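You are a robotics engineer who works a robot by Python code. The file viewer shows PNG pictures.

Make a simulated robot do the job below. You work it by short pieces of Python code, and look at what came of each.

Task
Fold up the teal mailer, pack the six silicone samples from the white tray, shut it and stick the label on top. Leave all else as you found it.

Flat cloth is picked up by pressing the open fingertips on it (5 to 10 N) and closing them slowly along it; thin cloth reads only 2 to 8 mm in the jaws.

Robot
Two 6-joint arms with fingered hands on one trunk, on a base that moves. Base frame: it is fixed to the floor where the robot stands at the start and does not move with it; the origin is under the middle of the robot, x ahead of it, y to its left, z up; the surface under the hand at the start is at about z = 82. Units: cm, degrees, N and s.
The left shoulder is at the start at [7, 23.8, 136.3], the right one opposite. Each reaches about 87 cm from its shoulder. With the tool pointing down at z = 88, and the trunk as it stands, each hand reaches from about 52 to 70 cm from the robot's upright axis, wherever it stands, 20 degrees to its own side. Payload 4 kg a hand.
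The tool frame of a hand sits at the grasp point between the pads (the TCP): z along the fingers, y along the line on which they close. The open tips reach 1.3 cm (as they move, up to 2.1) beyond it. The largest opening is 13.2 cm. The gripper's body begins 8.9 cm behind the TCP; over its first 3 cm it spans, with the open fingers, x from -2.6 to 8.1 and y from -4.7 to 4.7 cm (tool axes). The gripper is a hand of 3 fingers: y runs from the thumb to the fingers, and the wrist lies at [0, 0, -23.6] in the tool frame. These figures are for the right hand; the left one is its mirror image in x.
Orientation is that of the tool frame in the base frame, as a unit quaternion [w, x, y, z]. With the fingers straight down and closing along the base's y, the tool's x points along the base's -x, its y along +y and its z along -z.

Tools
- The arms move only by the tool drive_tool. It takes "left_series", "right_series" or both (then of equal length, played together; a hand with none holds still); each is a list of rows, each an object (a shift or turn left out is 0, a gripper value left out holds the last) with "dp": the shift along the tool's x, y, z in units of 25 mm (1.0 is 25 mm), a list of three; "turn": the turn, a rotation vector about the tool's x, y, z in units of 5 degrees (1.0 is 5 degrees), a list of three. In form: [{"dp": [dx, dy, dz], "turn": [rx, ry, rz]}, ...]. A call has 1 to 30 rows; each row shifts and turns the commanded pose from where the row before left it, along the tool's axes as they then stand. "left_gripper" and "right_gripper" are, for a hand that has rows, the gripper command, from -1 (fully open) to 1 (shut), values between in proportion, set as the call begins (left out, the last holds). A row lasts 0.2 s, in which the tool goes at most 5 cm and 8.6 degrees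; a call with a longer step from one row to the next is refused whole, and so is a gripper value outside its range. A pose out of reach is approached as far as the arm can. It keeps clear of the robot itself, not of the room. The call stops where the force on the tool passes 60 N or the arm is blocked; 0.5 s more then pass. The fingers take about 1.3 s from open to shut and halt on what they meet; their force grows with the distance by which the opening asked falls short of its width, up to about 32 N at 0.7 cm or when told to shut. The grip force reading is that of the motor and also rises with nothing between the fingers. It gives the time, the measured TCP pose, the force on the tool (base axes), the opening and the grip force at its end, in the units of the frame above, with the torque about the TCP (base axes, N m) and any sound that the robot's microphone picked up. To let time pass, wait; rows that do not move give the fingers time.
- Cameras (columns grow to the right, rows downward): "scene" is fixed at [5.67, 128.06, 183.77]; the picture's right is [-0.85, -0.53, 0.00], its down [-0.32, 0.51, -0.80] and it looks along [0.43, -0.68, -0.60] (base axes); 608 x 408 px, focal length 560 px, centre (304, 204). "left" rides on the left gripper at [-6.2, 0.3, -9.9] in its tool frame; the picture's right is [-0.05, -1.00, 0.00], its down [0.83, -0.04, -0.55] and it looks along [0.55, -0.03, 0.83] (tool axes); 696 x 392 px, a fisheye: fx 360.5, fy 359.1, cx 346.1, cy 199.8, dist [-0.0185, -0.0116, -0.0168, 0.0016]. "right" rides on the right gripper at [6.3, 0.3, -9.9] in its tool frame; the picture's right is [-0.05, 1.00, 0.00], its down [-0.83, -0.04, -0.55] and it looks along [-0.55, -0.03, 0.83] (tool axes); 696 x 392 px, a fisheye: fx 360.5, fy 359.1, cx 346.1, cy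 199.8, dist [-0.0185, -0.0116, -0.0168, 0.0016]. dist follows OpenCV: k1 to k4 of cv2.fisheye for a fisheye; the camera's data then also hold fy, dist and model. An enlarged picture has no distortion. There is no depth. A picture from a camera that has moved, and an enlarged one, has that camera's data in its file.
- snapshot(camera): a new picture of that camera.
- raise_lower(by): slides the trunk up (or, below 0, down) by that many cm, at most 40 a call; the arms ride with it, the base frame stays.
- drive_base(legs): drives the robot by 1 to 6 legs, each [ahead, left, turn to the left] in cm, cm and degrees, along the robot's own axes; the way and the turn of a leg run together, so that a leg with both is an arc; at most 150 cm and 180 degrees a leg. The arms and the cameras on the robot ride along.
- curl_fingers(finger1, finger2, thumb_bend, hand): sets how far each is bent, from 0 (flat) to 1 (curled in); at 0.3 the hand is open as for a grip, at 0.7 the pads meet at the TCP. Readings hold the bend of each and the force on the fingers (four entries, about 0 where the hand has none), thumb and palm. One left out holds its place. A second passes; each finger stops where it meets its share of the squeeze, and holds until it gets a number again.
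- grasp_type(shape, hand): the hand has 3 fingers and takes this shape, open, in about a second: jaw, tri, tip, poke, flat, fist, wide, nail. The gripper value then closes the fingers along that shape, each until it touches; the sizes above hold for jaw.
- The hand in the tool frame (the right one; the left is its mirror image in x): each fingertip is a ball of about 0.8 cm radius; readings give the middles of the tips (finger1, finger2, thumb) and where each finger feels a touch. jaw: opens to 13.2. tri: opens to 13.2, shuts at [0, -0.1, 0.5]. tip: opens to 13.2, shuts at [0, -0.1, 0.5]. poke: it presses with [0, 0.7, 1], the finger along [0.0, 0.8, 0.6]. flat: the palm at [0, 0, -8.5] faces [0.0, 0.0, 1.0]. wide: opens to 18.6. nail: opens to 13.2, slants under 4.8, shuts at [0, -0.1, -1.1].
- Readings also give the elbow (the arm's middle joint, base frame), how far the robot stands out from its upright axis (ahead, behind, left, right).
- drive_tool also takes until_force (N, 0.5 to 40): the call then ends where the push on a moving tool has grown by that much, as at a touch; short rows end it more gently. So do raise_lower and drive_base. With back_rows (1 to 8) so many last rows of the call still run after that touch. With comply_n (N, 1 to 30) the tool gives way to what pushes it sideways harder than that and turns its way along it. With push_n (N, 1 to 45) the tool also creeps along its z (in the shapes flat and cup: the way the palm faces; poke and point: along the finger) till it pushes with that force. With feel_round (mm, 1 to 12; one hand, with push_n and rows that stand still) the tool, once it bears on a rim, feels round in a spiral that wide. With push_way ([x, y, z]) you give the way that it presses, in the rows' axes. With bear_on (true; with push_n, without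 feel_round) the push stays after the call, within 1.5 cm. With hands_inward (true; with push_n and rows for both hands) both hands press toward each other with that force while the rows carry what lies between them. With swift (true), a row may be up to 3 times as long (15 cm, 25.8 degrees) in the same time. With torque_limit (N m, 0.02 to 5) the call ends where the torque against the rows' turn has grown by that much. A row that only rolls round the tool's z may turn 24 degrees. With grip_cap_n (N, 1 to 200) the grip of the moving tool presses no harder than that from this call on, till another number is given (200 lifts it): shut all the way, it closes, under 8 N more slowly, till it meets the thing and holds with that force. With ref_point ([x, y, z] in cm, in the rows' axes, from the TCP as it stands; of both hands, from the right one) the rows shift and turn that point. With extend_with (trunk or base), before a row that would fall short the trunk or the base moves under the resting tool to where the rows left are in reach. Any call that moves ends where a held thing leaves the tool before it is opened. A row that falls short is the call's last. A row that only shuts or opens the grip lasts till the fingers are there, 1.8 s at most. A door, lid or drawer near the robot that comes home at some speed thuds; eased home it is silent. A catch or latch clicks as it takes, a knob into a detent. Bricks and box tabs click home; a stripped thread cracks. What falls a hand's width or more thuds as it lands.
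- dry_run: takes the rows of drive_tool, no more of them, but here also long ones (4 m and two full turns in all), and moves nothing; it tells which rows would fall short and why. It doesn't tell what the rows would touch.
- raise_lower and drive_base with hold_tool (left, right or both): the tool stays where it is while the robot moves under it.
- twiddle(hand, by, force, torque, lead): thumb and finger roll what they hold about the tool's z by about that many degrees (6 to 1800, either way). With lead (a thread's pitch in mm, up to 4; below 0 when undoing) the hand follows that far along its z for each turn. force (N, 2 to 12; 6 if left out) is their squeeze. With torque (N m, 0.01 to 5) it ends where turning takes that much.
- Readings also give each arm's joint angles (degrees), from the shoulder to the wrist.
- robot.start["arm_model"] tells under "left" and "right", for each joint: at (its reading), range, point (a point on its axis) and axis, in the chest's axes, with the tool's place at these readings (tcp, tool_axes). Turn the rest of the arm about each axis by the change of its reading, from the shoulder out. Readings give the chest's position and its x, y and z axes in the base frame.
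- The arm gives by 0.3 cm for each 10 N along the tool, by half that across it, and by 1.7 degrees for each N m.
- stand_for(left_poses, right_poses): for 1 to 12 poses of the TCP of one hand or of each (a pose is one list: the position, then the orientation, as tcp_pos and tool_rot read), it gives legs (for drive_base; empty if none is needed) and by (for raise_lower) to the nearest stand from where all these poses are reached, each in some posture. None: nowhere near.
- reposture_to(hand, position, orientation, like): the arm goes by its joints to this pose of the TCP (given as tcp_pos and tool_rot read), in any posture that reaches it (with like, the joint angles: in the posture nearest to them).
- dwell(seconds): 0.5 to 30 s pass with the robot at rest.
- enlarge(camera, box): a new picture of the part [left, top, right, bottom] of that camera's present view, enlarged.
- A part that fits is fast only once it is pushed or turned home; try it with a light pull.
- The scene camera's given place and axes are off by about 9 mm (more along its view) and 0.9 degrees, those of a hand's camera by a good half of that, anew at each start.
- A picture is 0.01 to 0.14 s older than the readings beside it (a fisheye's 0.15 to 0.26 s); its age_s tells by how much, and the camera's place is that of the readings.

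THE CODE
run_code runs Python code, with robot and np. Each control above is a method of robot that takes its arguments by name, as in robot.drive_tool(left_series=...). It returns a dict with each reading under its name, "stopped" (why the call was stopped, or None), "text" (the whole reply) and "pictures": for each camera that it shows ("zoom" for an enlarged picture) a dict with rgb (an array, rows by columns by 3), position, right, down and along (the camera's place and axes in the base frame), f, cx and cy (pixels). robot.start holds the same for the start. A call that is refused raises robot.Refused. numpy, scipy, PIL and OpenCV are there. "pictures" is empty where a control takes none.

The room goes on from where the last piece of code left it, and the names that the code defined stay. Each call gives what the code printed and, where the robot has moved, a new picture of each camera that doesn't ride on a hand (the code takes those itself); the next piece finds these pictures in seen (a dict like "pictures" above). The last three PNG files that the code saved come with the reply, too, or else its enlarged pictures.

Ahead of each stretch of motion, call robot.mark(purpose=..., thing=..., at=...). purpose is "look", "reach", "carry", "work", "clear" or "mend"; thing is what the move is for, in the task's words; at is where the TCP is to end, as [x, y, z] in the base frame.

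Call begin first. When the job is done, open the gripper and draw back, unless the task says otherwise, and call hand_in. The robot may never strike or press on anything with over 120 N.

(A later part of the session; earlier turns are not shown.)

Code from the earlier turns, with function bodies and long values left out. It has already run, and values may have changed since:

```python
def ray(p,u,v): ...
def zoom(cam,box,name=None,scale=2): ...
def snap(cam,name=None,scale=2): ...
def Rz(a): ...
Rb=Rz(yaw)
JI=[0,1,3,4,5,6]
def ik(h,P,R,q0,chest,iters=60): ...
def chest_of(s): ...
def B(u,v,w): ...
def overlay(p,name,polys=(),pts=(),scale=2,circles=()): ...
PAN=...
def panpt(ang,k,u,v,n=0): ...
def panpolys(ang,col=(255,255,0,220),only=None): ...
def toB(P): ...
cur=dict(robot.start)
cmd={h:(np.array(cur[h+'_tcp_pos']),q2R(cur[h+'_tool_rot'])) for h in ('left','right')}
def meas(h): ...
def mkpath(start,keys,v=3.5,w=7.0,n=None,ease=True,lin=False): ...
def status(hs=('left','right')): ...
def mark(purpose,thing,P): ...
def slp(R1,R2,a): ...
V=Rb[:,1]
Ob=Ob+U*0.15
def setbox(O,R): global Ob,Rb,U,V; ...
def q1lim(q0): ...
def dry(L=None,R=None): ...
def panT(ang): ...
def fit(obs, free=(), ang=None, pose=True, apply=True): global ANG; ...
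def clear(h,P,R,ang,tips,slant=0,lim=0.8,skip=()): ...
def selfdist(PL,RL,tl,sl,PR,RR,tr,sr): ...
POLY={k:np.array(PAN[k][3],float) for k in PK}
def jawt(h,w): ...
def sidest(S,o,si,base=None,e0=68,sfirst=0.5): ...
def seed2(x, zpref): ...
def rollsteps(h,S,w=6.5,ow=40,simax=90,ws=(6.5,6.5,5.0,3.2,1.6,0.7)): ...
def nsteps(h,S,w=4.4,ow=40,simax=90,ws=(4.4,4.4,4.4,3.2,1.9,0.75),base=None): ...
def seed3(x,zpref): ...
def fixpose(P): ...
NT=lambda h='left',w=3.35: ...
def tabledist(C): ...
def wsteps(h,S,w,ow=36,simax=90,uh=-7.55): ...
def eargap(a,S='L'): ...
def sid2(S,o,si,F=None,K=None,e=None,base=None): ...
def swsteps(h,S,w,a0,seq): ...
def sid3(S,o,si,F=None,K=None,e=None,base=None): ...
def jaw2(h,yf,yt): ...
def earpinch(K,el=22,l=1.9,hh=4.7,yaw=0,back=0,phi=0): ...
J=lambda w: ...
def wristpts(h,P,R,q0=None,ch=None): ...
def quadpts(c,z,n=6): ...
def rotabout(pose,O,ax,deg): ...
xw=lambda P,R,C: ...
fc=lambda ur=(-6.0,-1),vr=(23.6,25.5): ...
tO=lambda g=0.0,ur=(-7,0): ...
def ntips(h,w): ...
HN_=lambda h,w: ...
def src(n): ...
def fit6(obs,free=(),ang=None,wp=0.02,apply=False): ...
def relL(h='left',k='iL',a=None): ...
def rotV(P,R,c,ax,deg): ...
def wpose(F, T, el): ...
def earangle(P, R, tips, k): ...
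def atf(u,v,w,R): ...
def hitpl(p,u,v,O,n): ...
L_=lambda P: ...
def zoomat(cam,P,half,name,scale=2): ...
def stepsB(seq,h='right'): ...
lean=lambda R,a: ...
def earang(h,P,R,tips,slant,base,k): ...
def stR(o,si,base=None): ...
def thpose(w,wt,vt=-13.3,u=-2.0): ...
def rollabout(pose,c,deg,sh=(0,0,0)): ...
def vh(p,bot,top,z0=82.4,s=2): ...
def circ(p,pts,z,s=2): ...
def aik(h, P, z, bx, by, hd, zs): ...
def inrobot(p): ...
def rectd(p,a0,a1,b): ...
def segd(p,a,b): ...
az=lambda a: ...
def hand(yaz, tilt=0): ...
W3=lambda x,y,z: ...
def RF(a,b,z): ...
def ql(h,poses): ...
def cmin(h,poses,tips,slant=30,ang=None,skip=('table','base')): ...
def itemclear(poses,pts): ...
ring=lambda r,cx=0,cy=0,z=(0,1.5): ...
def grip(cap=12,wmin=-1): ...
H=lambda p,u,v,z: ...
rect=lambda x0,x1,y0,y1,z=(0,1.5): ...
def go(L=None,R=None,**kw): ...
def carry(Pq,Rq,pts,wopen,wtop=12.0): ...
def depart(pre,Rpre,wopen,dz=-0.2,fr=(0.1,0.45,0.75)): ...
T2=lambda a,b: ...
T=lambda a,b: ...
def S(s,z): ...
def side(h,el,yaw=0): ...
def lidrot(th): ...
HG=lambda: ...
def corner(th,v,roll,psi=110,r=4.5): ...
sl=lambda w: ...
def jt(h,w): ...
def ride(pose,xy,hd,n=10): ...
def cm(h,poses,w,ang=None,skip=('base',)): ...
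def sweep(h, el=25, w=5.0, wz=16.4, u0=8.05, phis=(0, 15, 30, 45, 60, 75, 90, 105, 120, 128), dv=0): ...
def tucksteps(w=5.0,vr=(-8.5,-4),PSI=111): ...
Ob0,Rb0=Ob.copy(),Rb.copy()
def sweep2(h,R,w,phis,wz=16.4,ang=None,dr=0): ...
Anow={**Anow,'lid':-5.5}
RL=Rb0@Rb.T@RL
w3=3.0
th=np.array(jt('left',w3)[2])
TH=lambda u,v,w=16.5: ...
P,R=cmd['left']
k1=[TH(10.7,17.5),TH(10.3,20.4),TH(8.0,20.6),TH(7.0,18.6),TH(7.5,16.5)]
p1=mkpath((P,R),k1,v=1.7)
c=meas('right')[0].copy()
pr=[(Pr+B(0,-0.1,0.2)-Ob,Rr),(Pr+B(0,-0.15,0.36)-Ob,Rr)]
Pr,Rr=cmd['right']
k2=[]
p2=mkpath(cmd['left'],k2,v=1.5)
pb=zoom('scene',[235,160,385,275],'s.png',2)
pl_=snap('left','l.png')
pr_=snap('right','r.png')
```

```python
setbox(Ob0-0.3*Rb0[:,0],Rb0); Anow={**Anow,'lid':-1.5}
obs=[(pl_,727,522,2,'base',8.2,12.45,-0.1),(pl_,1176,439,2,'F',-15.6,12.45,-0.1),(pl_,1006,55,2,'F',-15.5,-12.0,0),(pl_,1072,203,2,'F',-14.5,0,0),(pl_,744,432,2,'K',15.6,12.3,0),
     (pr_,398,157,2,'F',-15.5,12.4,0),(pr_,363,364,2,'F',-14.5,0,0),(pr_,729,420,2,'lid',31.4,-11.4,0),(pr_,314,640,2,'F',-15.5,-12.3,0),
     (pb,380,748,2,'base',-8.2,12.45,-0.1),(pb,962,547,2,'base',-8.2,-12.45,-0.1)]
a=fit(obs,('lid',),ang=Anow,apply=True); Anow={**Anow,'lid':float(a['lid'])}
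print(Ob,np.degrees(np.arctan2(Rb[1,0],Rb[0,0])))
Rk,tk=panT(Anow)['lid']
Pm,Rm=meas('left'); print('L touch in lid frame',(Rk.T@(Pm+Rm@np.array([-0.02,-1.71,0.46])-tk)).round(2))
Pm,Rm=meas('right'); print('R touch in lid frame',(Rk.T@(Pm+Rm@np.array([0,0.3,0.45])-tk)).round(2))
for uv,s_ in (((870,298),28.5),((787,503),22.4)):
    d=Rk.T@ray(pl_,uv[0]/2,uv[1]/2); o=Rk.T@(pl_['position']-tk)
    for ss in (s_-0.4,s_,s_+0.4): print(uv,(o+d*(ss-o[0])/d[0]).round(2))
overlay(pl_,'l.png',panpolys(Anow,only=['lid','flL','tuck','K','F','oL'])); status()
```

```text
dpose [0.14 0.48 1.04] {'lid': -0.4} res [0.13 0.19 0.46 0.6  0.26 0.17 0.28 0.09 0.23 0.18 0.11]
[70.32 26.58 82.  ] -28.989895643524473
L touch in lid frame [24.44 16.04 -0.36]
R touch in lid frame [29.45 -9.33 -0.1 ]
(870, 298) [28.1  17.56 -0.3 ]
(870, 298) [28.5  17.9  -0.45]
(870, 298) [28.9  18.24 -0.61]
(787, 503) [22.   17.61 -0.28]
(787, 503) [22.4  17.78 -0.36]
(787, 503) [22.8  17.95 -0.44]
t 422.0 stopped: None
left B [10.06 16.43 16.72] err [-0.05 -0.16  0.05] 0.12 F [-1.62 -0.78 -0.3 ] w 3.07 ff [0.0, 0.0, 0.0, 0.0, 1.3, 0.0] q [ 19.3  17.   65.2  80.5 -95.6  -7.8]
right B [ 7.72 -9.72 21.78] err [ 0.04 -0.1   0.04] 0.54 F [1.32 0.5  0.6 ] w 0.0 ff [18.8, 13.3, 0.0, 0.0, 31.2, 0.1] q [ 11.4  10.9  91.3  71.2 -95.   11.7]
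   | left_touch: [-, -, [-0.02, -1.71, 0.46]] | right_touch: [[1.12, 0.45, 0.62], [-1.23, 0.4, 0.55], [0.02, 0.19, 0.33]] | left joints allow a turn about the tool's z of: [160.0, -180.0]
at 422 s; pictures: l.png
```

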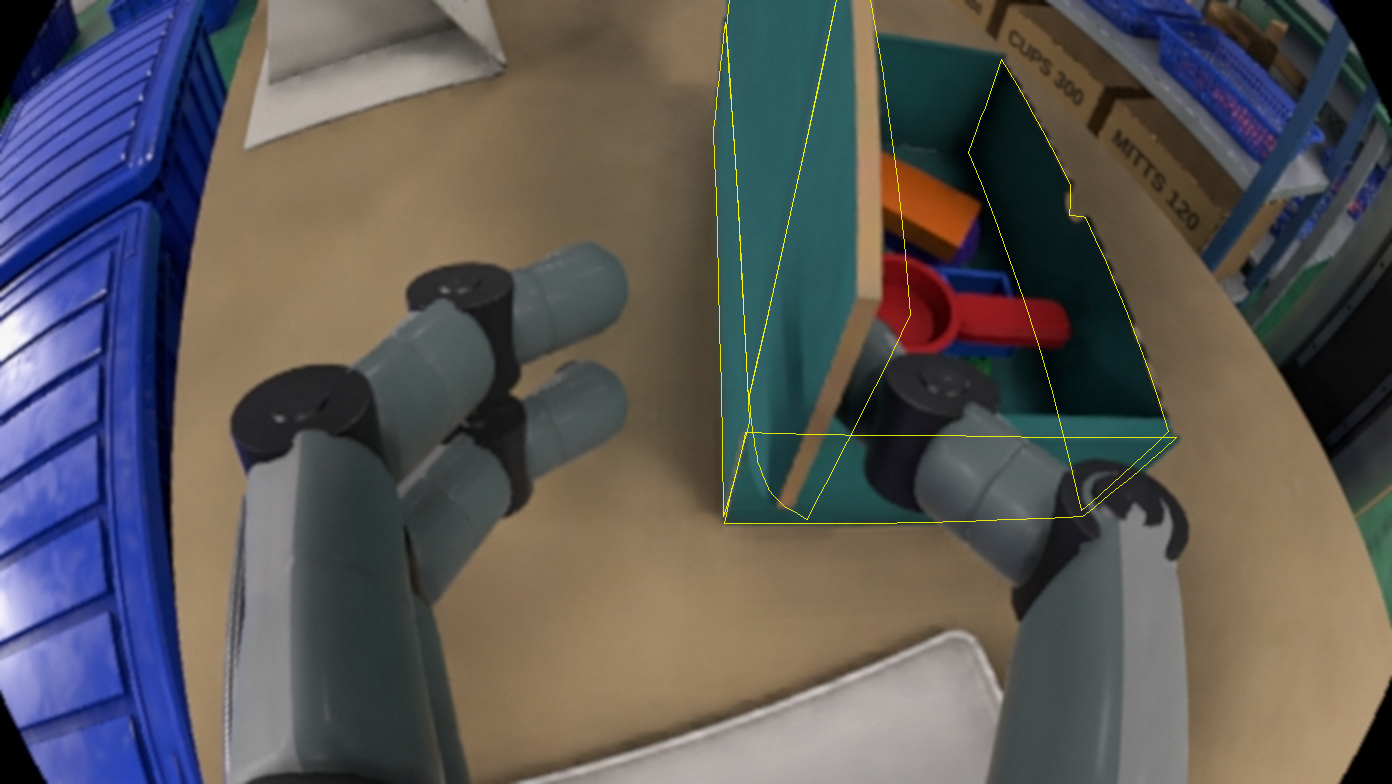

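```python
for k,sg in (('flL',1),('flR',-1)):
    par,hp,hd,poly=PAN[k]; PAN[k]=(par,hp,hd,[(u_,sg*min(abs(v_),17.85)) for u_,v_ in poly]); POLY[k]=np.array(PAN[k][3],float)
Anow={**Anow,'lid':-0.8}
SP,RP,YM=9.6,4.9,56
def pinchpose(h,f,th=None,el=25):
    sg=1 if h=='left' else -1; k='flL' if h=='left' else 'flR'; a={**Anow,k:f}
    R=side(h,el,min(f,YM) if f<45 else np.interp(f,[45,60,72],[45,54,YM]))
    return panpt(a,k,15.65+SP,sg*(11.4+RP))-0.45*R[:,2],R
def padpose(h,f,th,w,el=25,roll=0.3):
    sg=1 if h=='left' else -1; k='flL' if h=='left' else 'flR'; a={**Anow,k:f,'lid':th}
    R=lidrot(roll*max(th,0))@side(h,el,YM); tip=np.array(jt(h,w)[0])
    r=4.45-0.8*np.radians(f-72)
    return panpt(a,k,15.65+SP+0.85,sg*(11.4+r),-0.86)-R@tip,R
w2=2.0
for h in ('left','right'):
    k='flL' if h=='left' else 'flR'; q=np.array(cur[h+'_joint angles']); ch=chest_of(cur)
    rows=[(f,-0.8,0.0,pinchpose(h,f)) for f in (0,20,40,60,72)]+[(f,th,w2,padpose(h,f,th,w2)) for f,th in ((72,-0.8),(85,-0.8),(100,-0.8),(100,15),(100,30),(100,42),(100,52))]
    for f,th,w,(P,R) in rows:
        q,e,m=ik(h,P,R,q,ch); a={**Anow,'flL':f,'flR':f,'lid':th}
        print(h[0],f,th,toB(P).round(1),q[JI].round(0),round(e,2),'q1m %.0f'%(q[1]-q1lim(q[0])),clear(h,P,R,a,jt(h,w),sl(w),1.6))
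print(selfdist(*padpose('left',100,52,w2),jt('left',w2),34,*padpose('right',100,52,w2),jt('right',w2),34))
```

```text
l 0 -0.8 [ 8.  16.7 17.5] [ 15.  19.  72.  83. -94.  -4.] 0.0 q1m 27 {'flL': ('f2tip', -0.1)}
l 20 -0.8 [ 6.2 16.4 17.5] [ -4.  23.  94.  86. -71.   9.] 0.0 q1m 30 {'flL': ('f2tip', -0.1)}
l 40 -0.8 [ 4.6 15.5 17.5] [-19.  20. 109.  75. -49.  24.] 0.0 q1m 27 {'flL': ('f2tip', -0.1)}
l 60 -0.8 [ 3.4 14.2 17.5] [-27.   9. 117.  57. -40.  34.] 0.0 q1m 16 {'flL': ('f1tip', -0.16)}
l 72 -0.8 [ 3.  13.2 17.5] [-28.   5. 118.  53. -40.  34.] 0.0 q1m 12 {'flL': ('f1tip', -0.28)}
l 72 -0.8 [ 2.2 12.7 17.3] [-30.   3. 119.  53. -40.  32.] 0.0 q1m 10 {'flL': ('f1tip', -0.04)}
l 85 -0.8 [ 2.  11.8 17.3] [-30.   0. 119.  51. -41.  31.] 0.0 q1m 7 {'flL': ('f1tip', -0.04)}
l 100 -0.8 [ 2.  10.7 17.3] [-30.  -3. 119.  50. -42.  29.] 0.0 q1m 4 {'flL': ('f1tip', -0.04)}
l 100 15 [-0.6 10.7 15.6] [-35.  -3. 116.  64. -35.  12.] 0.0 q1m 4 {'flL': ('f1tip', -0.04)}
l 100 30 [-2.6 10.7 13.4] [-38.  -2. 110.  83. -32. -10.] 0.0 q1m 5 {'flL': ('f1tip', -0.04)}
l 100 42 [-3.8 10.7 11.3] [-37.  -2. 103. 100. -32. -30.] 0.0 q1m 5 {'flL': ('f1tip', -0.04), 'oL': ('f2tip', 1.58), 'sL': ('f2tip', 1.38), 'iL': ('f2tip', 1.49)}
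l 100 52 [-4.4 10.7  9.4] [-36.  -2.  97. 113. -34. -45.] 0.0 q1m 5 {'F': ('thDIP', 0.53), 'flL': ('f1tip', -0.04), 'eFL': ('f2tip', 0.46), 'oL': ('f2tip', -0.18), 'sL': ('f2tip', -0.46), 'iL': ('f2tip', -0.29)}
r 0 -0.8 [  8.  -16.7  17.5] [ 14.  19.  73.  83. -94.  -4.] 0.0 q1m 27 {'flR': ('f2tip', -0.1)}
r 20 -0.8 [  6.2 -16.4  17.5] [ -4.  23.  94.  86. -70.  10.] 0.0 q1m 30 {'flR': ('f2tip', -0.1)}
r 40 -0.8 [  4.6 -15.5  17.5] [-19.  20. 110.  74. -49.  24.] 0.0 q1m 27 {'flR': ('f2tip', -0.1)}
r 60 -0.8 [  3.4 -14.2  17.5] [-27.   8. 118.  56. -40.  34.] 0.0 q1m 15 {'flR': ('f1tip', -0.16)}
r 72 -0.8 [  3.  -13.2  17.5] [-29.   4. 119.  52. -40.  34.] 0.0 q1m 11 {'flR': ('f1tip', -0.28)}
r 72 -0.8 [  2.2 -12.7  17.3] [-30.   2. 119.  52. -40.  32.] 0.0 q1m 9 {'flR': ('f1tip', -0.04)}
r 85 -0.8 [  2.  -11.8  17.3] [-30.  -0. 119.  51. -41.  31.] 0.0 q1m 7 {'flR': ('f1tip', -0.04)}
r 100 -0.8 [  2.  -10.7  17.3] [-30.  -4. 119.  49. -42.  29.] 0.0 q1m 3 {'flR': ('f1tip', -0.04)}
r 100 15 [ -0.6 -10.7  15.6] [-36.  -3. 116.  63. -35.  12.] 0.0 q1m 4 {'flR': ('f1tip', -0.04)}
r 100 30 [ -2.6 -10.7  13.4] [-38.  -3. 110.  83. -31. -11.] 0.0 q1m 4 {'flR': ('f1tip', -0.04)}
r 100 42 [ -3.8 -10.7  11.3] [-38.  -3. 104. 100. -32. -30.] 0.0 q1m 4 {'flR': ('f1tip', -0.04), 'oR': ('f2tip', 1.58), 'sR': ('f2tip', 1.38), 'iR': ('f2tip', 1.49)}
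r 100 52 [ -4.4 -10.7   9.4] [-36.  -2.  97. 113. -34. -45.] 0.0 q1m 5 {'F': ('thDIP', 0.53), 'flR': ('f1tip', -0.04), 'eFR': ('f2tip', 0.46), 'oR': ('f2tip', -0.18), 'sR': ('f2tip', -0.46), 'iR': ('f2tip', -0.29)}
(15.51, 'thDIP', 'thDIP')
at 422 s; pictures: none, as the robot has not moved
```

```python
SP,YM=10.5,55
PL0,PR0=pinchpose('left',0),pinchpose('right',0)
P,R=cmd['right']
pr=[(P,R)]*2+mkpath((P,R),[(B(7.95,-13.5,21.3),slp(R,PR0[1],0.5)),PR0],v=2.0)
P,R=cmd['left']
pl=mkpath((P,R),[(B(8.6,16.5,16.9),R),PL0],n=len(pr))
cm('right',pr[2:],3); ql('right',pr); ql('left',pl)
mark('reach','lid flaps',PR0[0])
r=go(L=pl,R=pr,rg=1-3/6.6)
pl_=snap('left'); pl_=snap('left'); overlay(pl_,'l.png',panpolys(Anow,only=['lid','flL','tuck','K','F','oL']))
pr_=snap('right'); overlay(pr_,'r.png',panpolys(Anow,only=['lid','F','K','oR','flR']))
```

```text
right clear {'lid': (0, 'f2tip', 1.13), 'tuck': (0, 'f1tip', 1.42), 'flR': (0, 'f2tip', 1.24)}
right q range [ 12.  10.  75.  70. -96.  -2.] [ 14.  19.  90.  84. -94.  11.] max jump [1. 3. 4. 4. 1. 3.] err 0.0 q1 margin 18.2
left q range [ 15.  17.  64.  80. -96.  -8.] [ 20.  19.  74.  84. -95.  -3.] max jump [1. 0. 2. 1. 0. 1.] err 0.01 q1 margin 26.3
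t 424.8 stopped: None
left B [ 7.91 16.74 18.53] err [-0.12  0.03  0.09] 0.14 F [-0.61 -0.34 -0.2 ] w 2.97 ff [0.0, 0.0, 0.1, 0.0, 0.0, 0.0] q [ 13.5  19.5  75.8  83.9 -94.4  -2.1]
right B [  8.12 -16.7   18.52] err [0.09 0.01 0.08] 0.35 F [ 1.21 -0.13 -0.3 ] w 3.02 ff [0.0, 0.0, 0.1, 0.1, 0.0, 0.0] q [ 13.3  19.9  75.8  84.5 -93.8  -2.1]
   | left joints allow a turn about the tool's z of: [170.0, -170.0] | right joints allow a turn about the tool's z of: [170.0, -170.0]
at 425 s; pictures: scene, l.png, r.png
```

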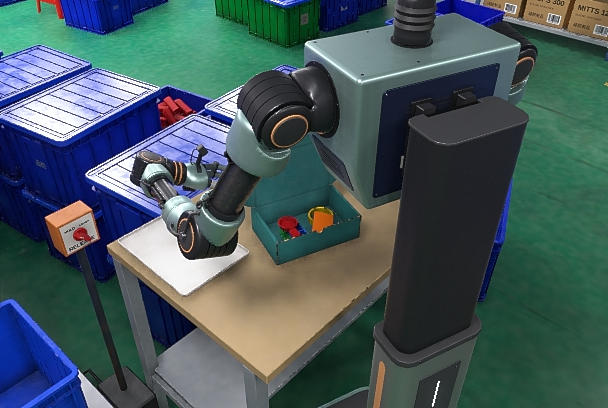

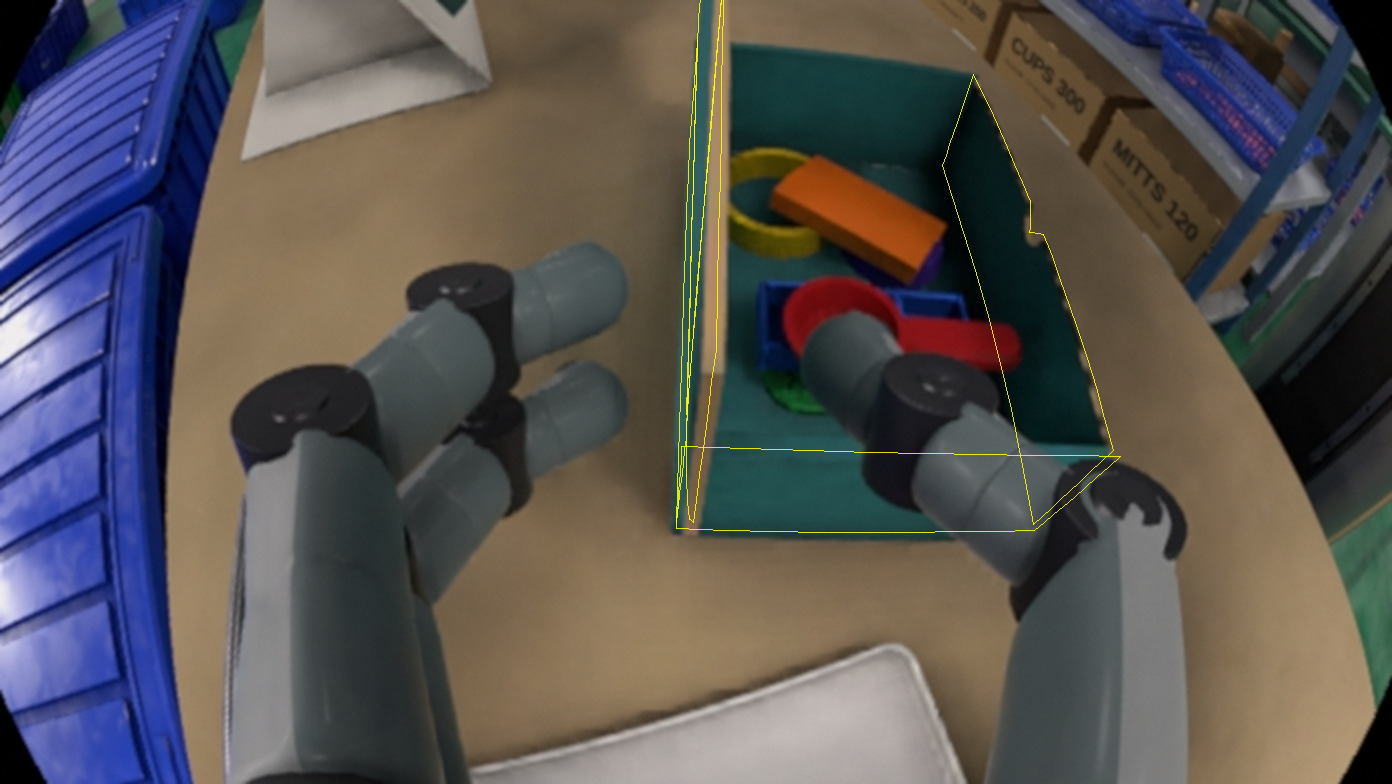

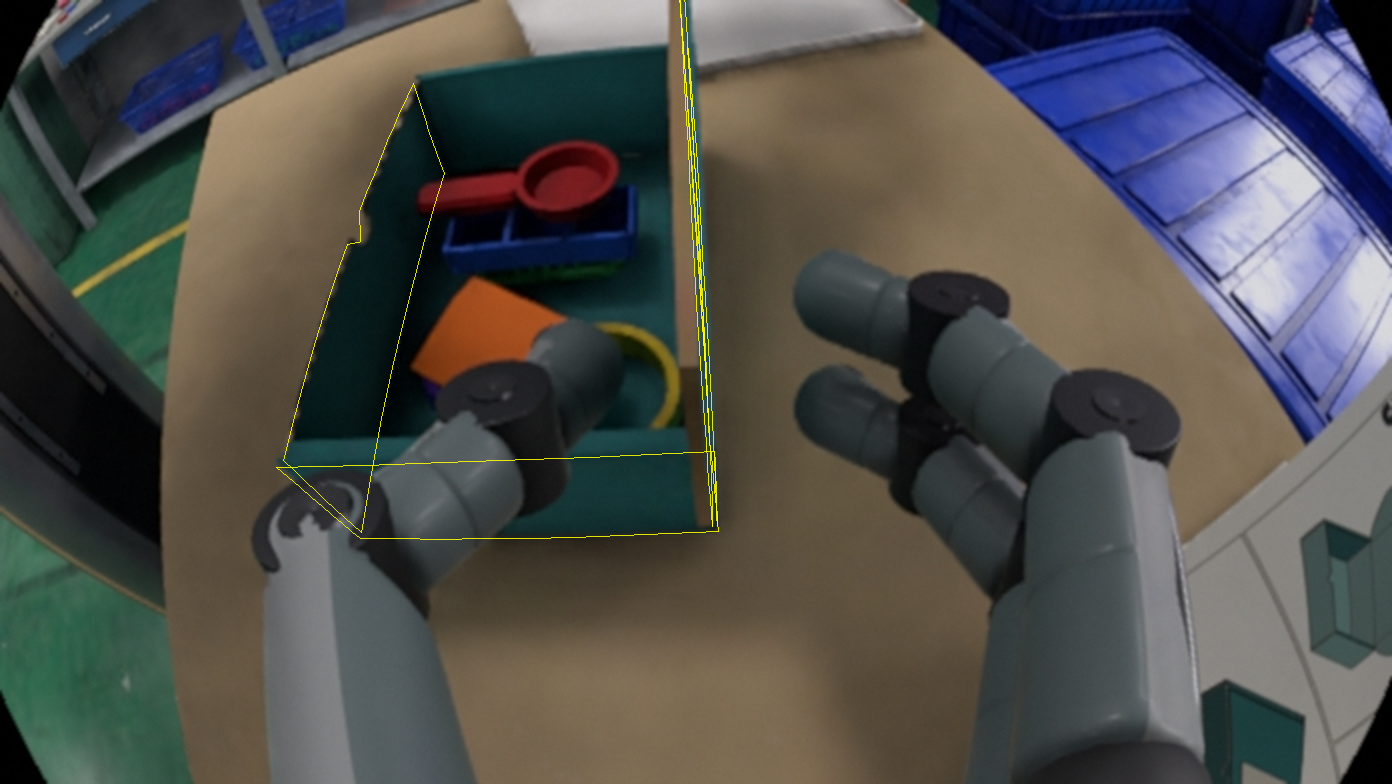

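```python
setbox(Ob+0.2*V,Rb)
def foldpath(h,fs):
    sg=1 if h=='left' else -1; k='flL' if h=='left' else 'flR'
    P,R=cmd[h]; Rk,tk=panT({**Anow,k:0})[k]; L=Rk.T@(P+0.45*R[:,2]-tk); out=[]
    for f in fs:
        Rk,tk=panT({**Anow,k:f})[k]; R2=side(h,25,f if f<45 else np.interp(f,[45,60,72],[45,53,YM]))
        out.append((tk+Rk@L-0.45*R2[:,2],R2))
    return out
fs=[3,8,14,21,28,35,42,49,56,62,68,72]
pl,pr=foldpath('left',fs),foldpath('right',fs)
assert dry(L=pl,R=pr)
mark('reach','lid flaps',cmd['right'][0])
r=go(L=[cmd['left']]*2,R=[cmd['right']]*2,lg=1,rg=1,grip_cap_n=15)
for i in range(2):
    if min(cur['left_finger forces'][4],cur['right_finger forces'][4])<7: r=go(L=[cmd['left']],R=[cmd['right']],lg=1,rg=1)
if min(cur['left_finger forces'][4],cur['right_finger forces'][4])>=7:
    mark('work','lid flaps',pr[-1][0])
    r=go(L=pl,R=pr)
a={**Anow,'flL':72,'flR':72}
pl_=snap('left'); pl_=snap('left'); overlay(pl_,'l.png',panpolys(a,only=['lid','flL','flR','K','F','oL']))
pr_=snap('right'); overlay(pr_,'r.png',panpolys(a,only=['lid','F','K','oR','flR','flL']))
```

```text
t 426.9 stopped: None
left B [ 7.92 16.5  18.5 ] err [-0.11 -0.01  0.06] 0.14 F [ 0.81 -1.26 -1.1 ] w 0.11 ff [5.9, 6.1, 0.0, 0.0, 11.8, 0.1] q [ 13.5  19.4  75.9  83.8 -94.3  -2.1]
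right B [  8.13 -16.8   18.33] err [ 0.1   0.11 -0.11] 0.35 F [-0.23  0.21 -0.6 ] w 0.02 ff [7.3, 6.0, 0.0, 0.0, 13.1, 0.0] q [ 13.2  19.9  75.9  84.5 -93.7  -2.1]
   | left_mean force: [-0.06, -0.3, 0.11] | left_touch: [[-1.2, 0.11, 0.49], [1.13, 0.19, 0.5], [-0.05, -0.14, 0.27]] | right_mean force: [0.16, 0.33, 0.03] | right_touch: [[1.07, 0.11, 0.57], [-1.21, 0.14, 0.43], [0.03, -0.23, 0.39]] | left joints allow a turn about the tool's z of: [170.0, -170.0] | right joints allow a turn about the tool's z of: [170.0, -170.0]
t 429.8 stopped: None
left B [ 2.83 13.4  18.46] err [-0.33  0.22  0.04] 0.54 F [-0.56  4.72  0.4 ] w 0.08 ff [9.8, 6.3, 0.0, 0.1, 11.6, 0.0] q [-28.8   5.8 120.5  52.4 -40.5  35.8]
right B [  2.74 -13.35  18.67] err [-0.04 -0.05  0.25] 0.73 F [ 0.37 -4.59  2.5 ] w 0.05 ff [12.5, 5.4, 0.0, 0.1, 13.4, 0.0] q [-29.4   5.5 120.7  52.5 -40.   35.5]
   | left_touch: [[-1.17, 0.42, 0.59], [1.01, 0.09, 0.55], [0.07, -0.12, 0.2]] | right_touch: [[1.2, 0.32, 0.64], [-1.13, -0.03, 0.49], [-0.07, -0.32, 0.24]] | left joints allow a turn about the tool's z of: [200.0, -130.0] | right joints allow a turn about the tool's z of: [130.0, -200.0]
at 430 s; pictures: scene, l.png, r.png
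```

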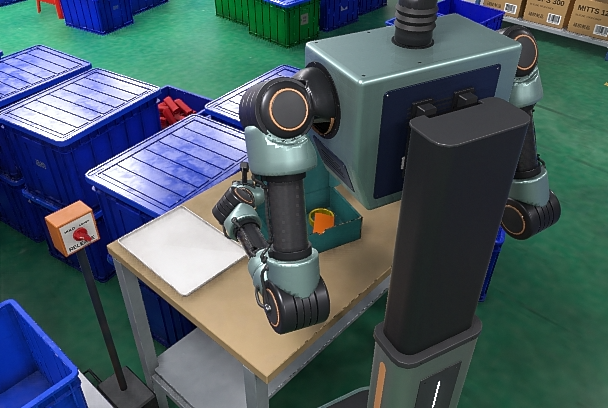

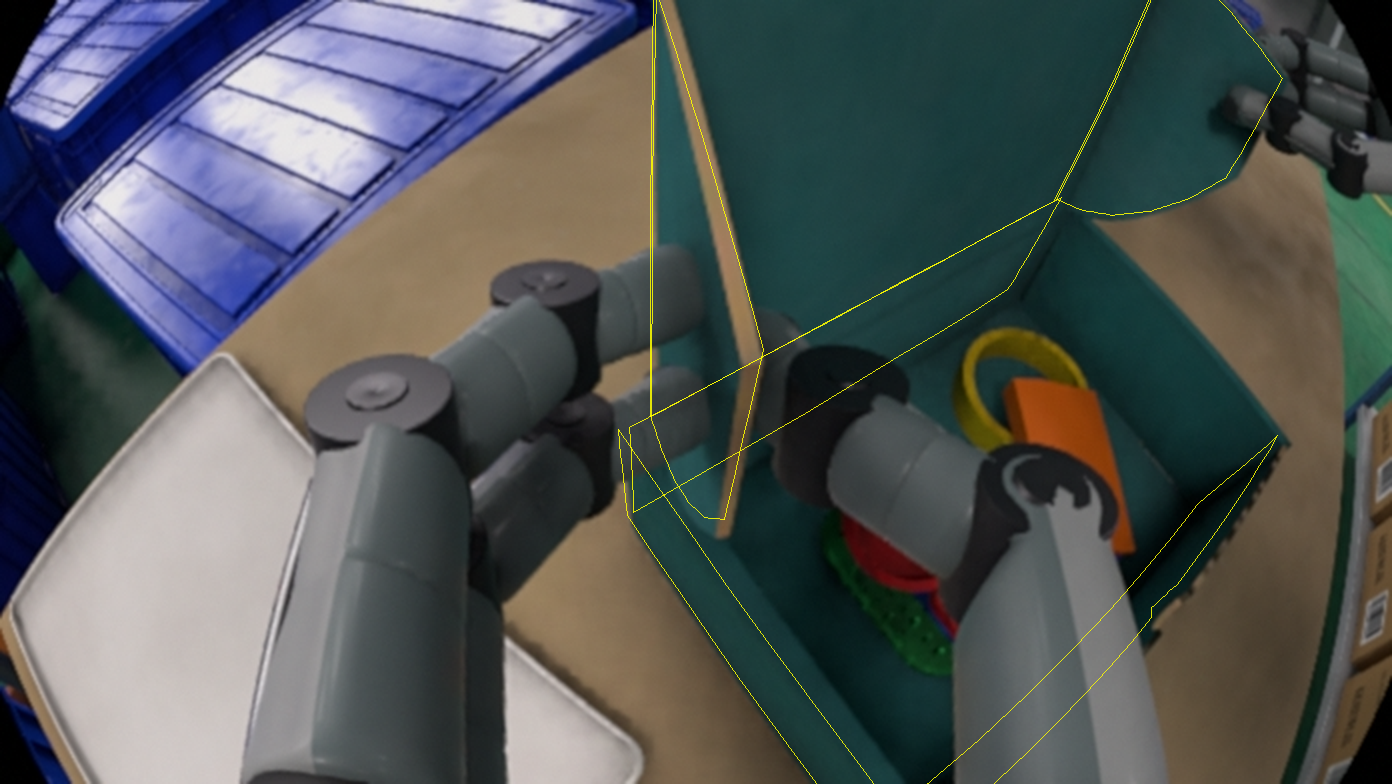

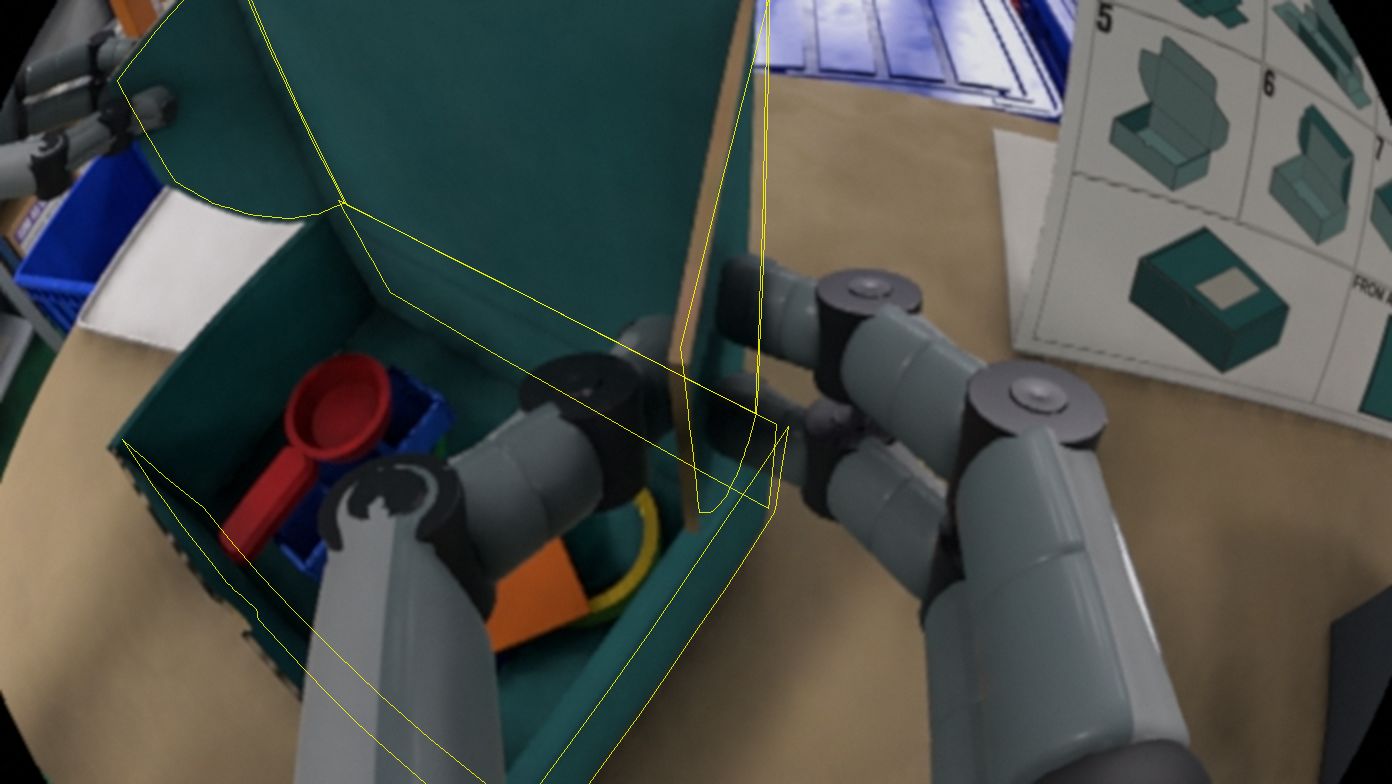

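```python
obs=[(pl_,1289,445,2,'F',-15.5,-12.35,0),(pl_,1283,78,2,'flR',28.5,-17.85,0),(pl_,1062,205,2,'lid',15.75,-11.4,0),(pl_,752,365,2,'flL',28.5,17.85,0),(pl_,722,538,2,'flL',22.4,17.85,0),
     (pr_,109,447,2,'F',-15.5,12.35,0),(pr_,118,82,2,'flL',28.5,17.85,0),(pr_,338,207,2,'lid',15.75,11.4,0),(pr_,679,360,2,'flR',28.5,-17.85,0),(pr_,692,530,2,'flR',22.4,-17.85,0)]
a=fit(obs,('lid','flL','flR'),ang={**Anow,'flL':72,'flR':72},apply=True)
Anow={**Anow,'lid':float(a['lid'])}
def flaploc(h,a):
    k='flL' if h=='left' else 'flR'; Rk,tk=panT(a)[k]; P,R=meas(h)
    return Rk.T@(P+R@np.array(cur[h+'_fingertips'][0])-tk)
LL={h:flaploc(h,a) for h in ('left','right')}; print(LL)
F0={'left':a['flL'],'right':a['flR']}
def padpose(h,f,th,w=2.0,roll=0.3):
    sg=1 if h=='left' else -1; k='flL' if h=='left' else 'flR'; a={**Anow,k:f,'lid':th}
    R=lidrot(roll*max(th-Anow['lid'],0))@RH0[h]; tip=np.array(jt(h,w)[0])
    v=abs(LL[h][1])-0.8*np.radians(f-F0[h])
    return panpt(a,k,LL[h][0],sg*v,-0.82)-R@tip,R
RH0={h:cmd[h][1] for h in cmd}
fs=[74,80,87,93,98,100]
pl=[padpose('left',f,Anow['lid']) for f in fs]; pr=[padpose('right',f,Anow['lid']) for f in fs]
for h,p in (('left',pl),('right',pr)): print(toB(cmd[h][0]),[toB(x[0]).round(2) for x in p]); ql(h,p)
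print(dry(L=pl,R=pr))
```

```text
dpose [-0.59  0.08 -0.11] {'lid': -2.3, 'flL': 70.0, 'flR': 70.1} res [0.23 0.23 0.19 0.06 0.05 0.34 0.34 0.2  0.06 0.09]
{'left': array([27.23, 15.48, -0.76]), 'right': array([ 27.33, -15.51,  -0.67])}
[ 3.73 13.1  18.42] [array([ 2.8 , 12.47, 18.53]), array([ 2.7 , 12.06, 18.54]), array([ 2.63, 11.59, 18.54]), array([ 2.61, 11.19, 18.54]), array([ 2.63, 10.87, 18.54]), array([ 2.65, 10.74, 18.54])]
left q range [-30.  -2. 121.  49. -44.  32.] [-29.   4. 121.  52. -42.  34.] max jump [1. 2. 0. 1. 1. 1.] err 0.01 q1 margin 5.3
[  3.4  -13.38  18.42] [array([  2.77, -12.48,  18.64]), array([  2.66, -12.08,  18.64]), array([  2.6 , -11.6 ,  18.64]), array([  2.58, -11.2 ,  18.64]), array([  2.6 , -10.87,  18.64]), array([  2.62, -10.74,  18.64])]
right q range [-30.  -3. 121.  48. -44.  32.] [-30.   3. 121.  51. -42.  34.] max jump [0. 3. 0. 2. 2. 1.] err 0.01 q1 margin 4.1
True
at 430 s; pictures: scene
```

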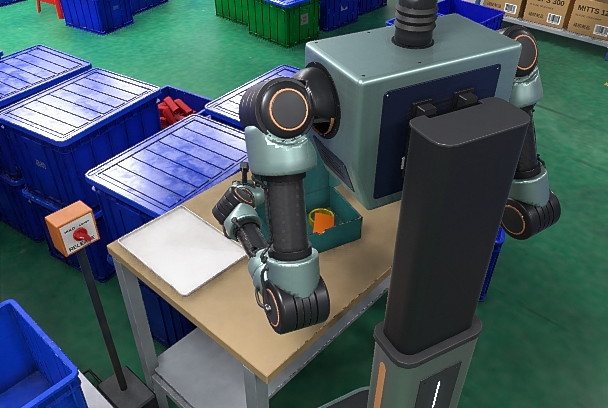

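```python
w2=1.7
fs=[74,80,87,93,98,101]
pl=[padpose('left',f,Anow['lid'],w2) for f in fs]; pr=[padpose('right',f,Anow['lid'],w2) for f in fs]
mark('work','lid flaps',pr[-1][0])
r=go(L=pl,R=pr,lg=1-w2/6.6,rg=1-w2/6.6,grip_cap_n=200)
a={**Anow,'flL':99,'flR':99}
pl_=snap('left'); pl_=snap('left'); overlay(pl_,'l.png',panpolys(a,only=['lid','flL','flR','K','F','oL']))
pr_=snap('right'); overlay(pr_,'r.png',panpolys(a,only=['lid','F','K','oR','flR','flL']))
print(cur['left_fingertips'],cur['right_fingertips'])
```

```text
t 431.5 stopped: None
left B [ 2.47 11.01 18.72] err [-0.28  0.21  0.18] 0.47 F [ 0.15  3.63 -0.4 ] w 1.94 ff [3.3, 0.0, 0.0, 0.0, 0.1, 0.1] q [-30.7  -1.3 122.   49.3 -43.1  31.8]
right B [  2.79 -10.81  18.75] err [ 0.07 -0.    0.11] 0.61 F [ 0.04 -2.95 -1.2 ] w 1.85 ff [3.1, 0.1, 0.0, 0.0, 0.0, 0.0] q [-30.5  -2.8 121.9  48.4 -43.5  31.5]
   | left_touch: [[-1.55, 1.88, 1.42], -, -] | right_touch: [[1.48, 1.68, 1.19], -, -] | left joints allow a turn about the tool's z of: [200.0, -140.0] | right joints allow a turn about the tool's z of: [140.0, -200.0]
[[-1.13, 2.11, 0.59], [1.16, 1.74, 0.48], [0.01, -1.69, 0.48]] [[1.13, 2.02, 0.5], [-1.23, 1.64, 0.52], [0.0, -1.77, 0.41]]
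at 432 s; pictures: scene, l.png, r.png
```

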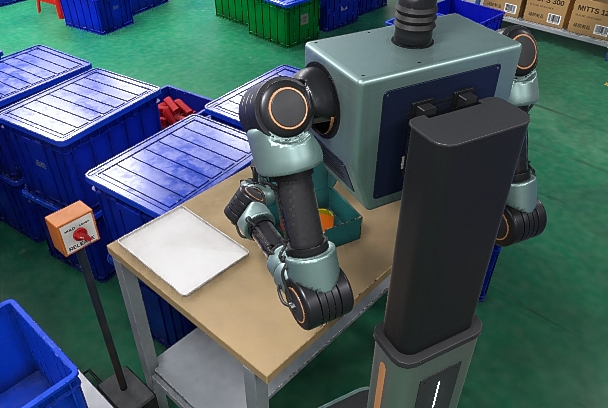

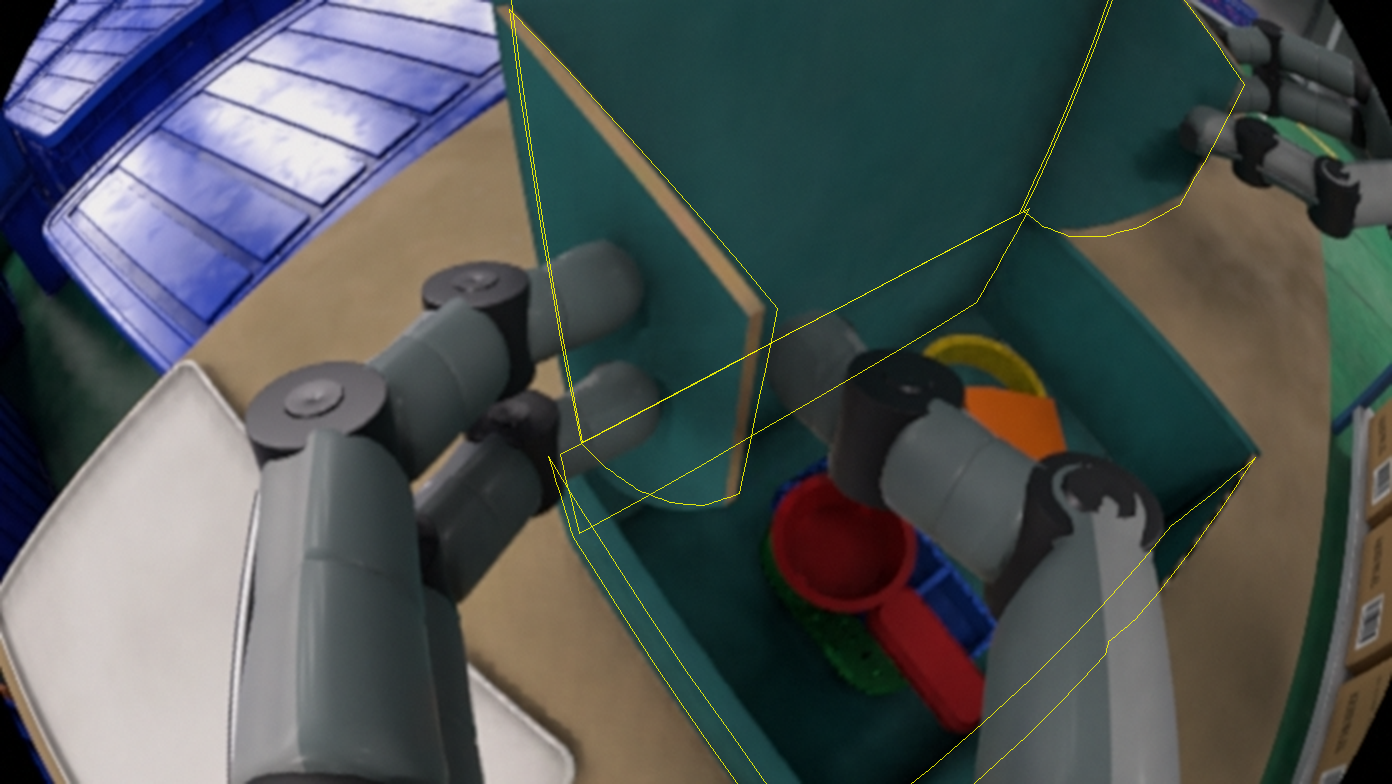

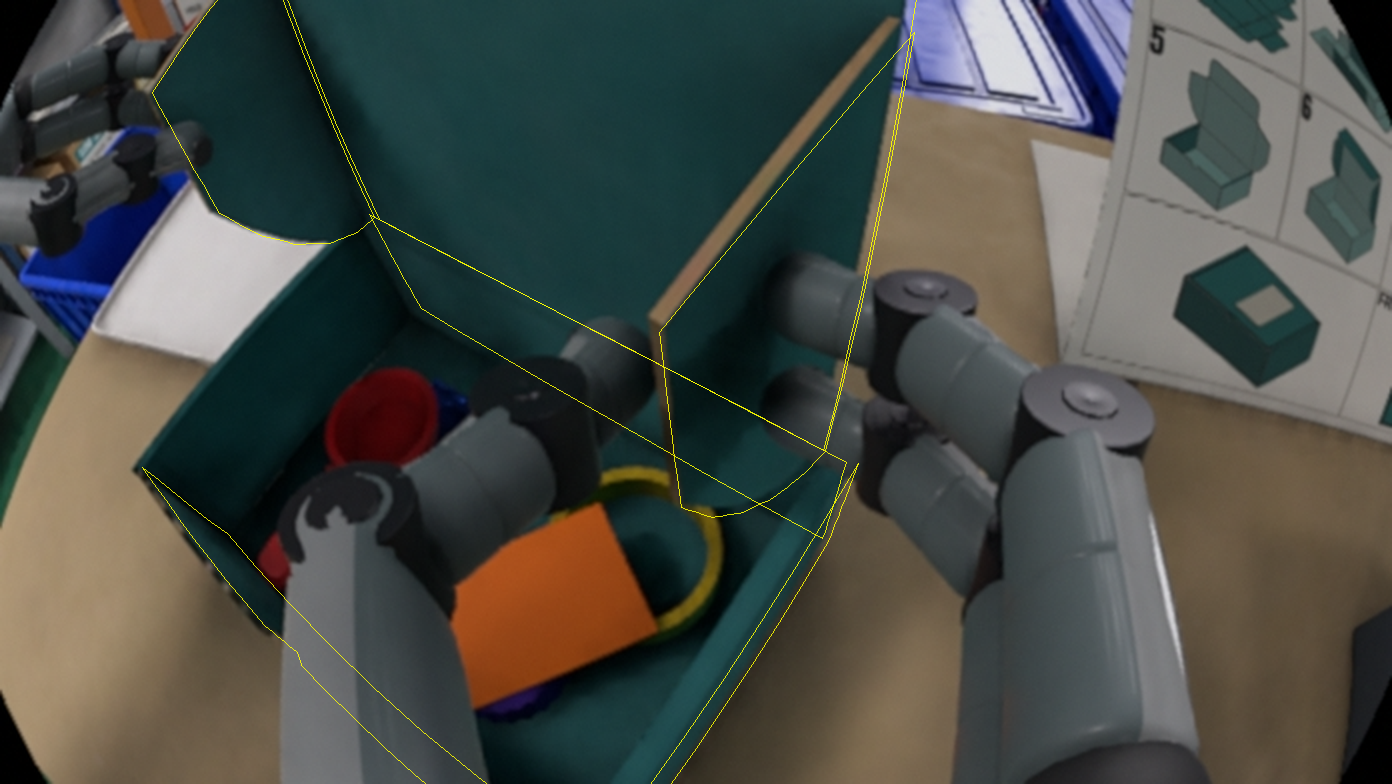

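```python
T0={h:(cmd[h][0]+cmd[h][1]@np.array(cur[h+'_fingertips'][0]),cmd[h][1],np.array(cur[h+'_fingertips'][0])) for h in cmd}
HGp=panpt(Anow,'lid',15.65,0,0.1); print(toB(HGp))
def lidpose(h,dth,roll=0.3,dv=0):
    c,R0,tip=T0[h]; R=lidrot(roll*dth)@R0; sg=1 if h=='left' else -1
    return HGp+lidrot(dth)@(c-HGp)+sg*dv*V-R@tip,R
ths=[2,6,11,16,21,26,30,33]
pl=[lidpose('left',t,dv=-0.15*min(t/11,1)) for t in ths]; pr=[lidpose('right',t,dv=-0.1*min(t/11,1)) for t in ths]
ql('left',pl); ql('right',pr); assert dry(L=pl,R=pr)
mark('work','mailer lid',pr[-1][0])
r=go(L=pl,R=pr)
a={**Anow,'flL':99,'flR':99,'lid':Anow['lid']+33}
pl_=snap('left'); pl_=snap('left'); overlay(pl_,'l.png',panpolys(a,only=['lid','flL','flR','F','oL','tuck']))
pr_=snap('right'); overlay(pr_,'r.png',panpolys(a,only=['lid','F','oR','flR','flL','tuck']))
```

```text
[7.97 0.   7.75]
left q range [-39.  -2. 112.  50. -43. -11.] [-30.  -2. 121.  84. -32.  30.] max jump [2. 0. 2. 6. 2. 7.] err 0.01 q1 margin 5.1
right q range [-40.  -3. 113.  49. -43. -11.] [-31.  -3. 121.  83. -32.  30.] max jump [2. 0. 2. 6. 2. 7.] err 0.01 q1 margin 4.0
t 434.9 stopped: None
left B [-2.87 10.65 14.58] err [ 0.   -0.   -0.02] 0.31 F [0.31 0.06 0.3 ] w 1.78 ff [0.0, 0.0, 0.0, 0.1, 0.0, 0.1] q [-39.7  -1.5 112.8  84.3 -32.2 -11.2]
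right B [ -2.76 -10.59  14.68] err [0.19 0.12 0.06] 0.24 F [ 0.19 -0.35 -0.6 ] w 1.75 ff [0.0, 0.1, 0.1, 0.1, 0.0, 0.1] q [-39.9  -3.  112.8  83.4 -32.4 -11.7]
   | left joints allow a turn about the tool's z of: [160.0, -180.0] | right joints allow a turn about the tool's z of: [180.0, -160.0]
at 435 s; pictures: scene, l.png, r.png
```

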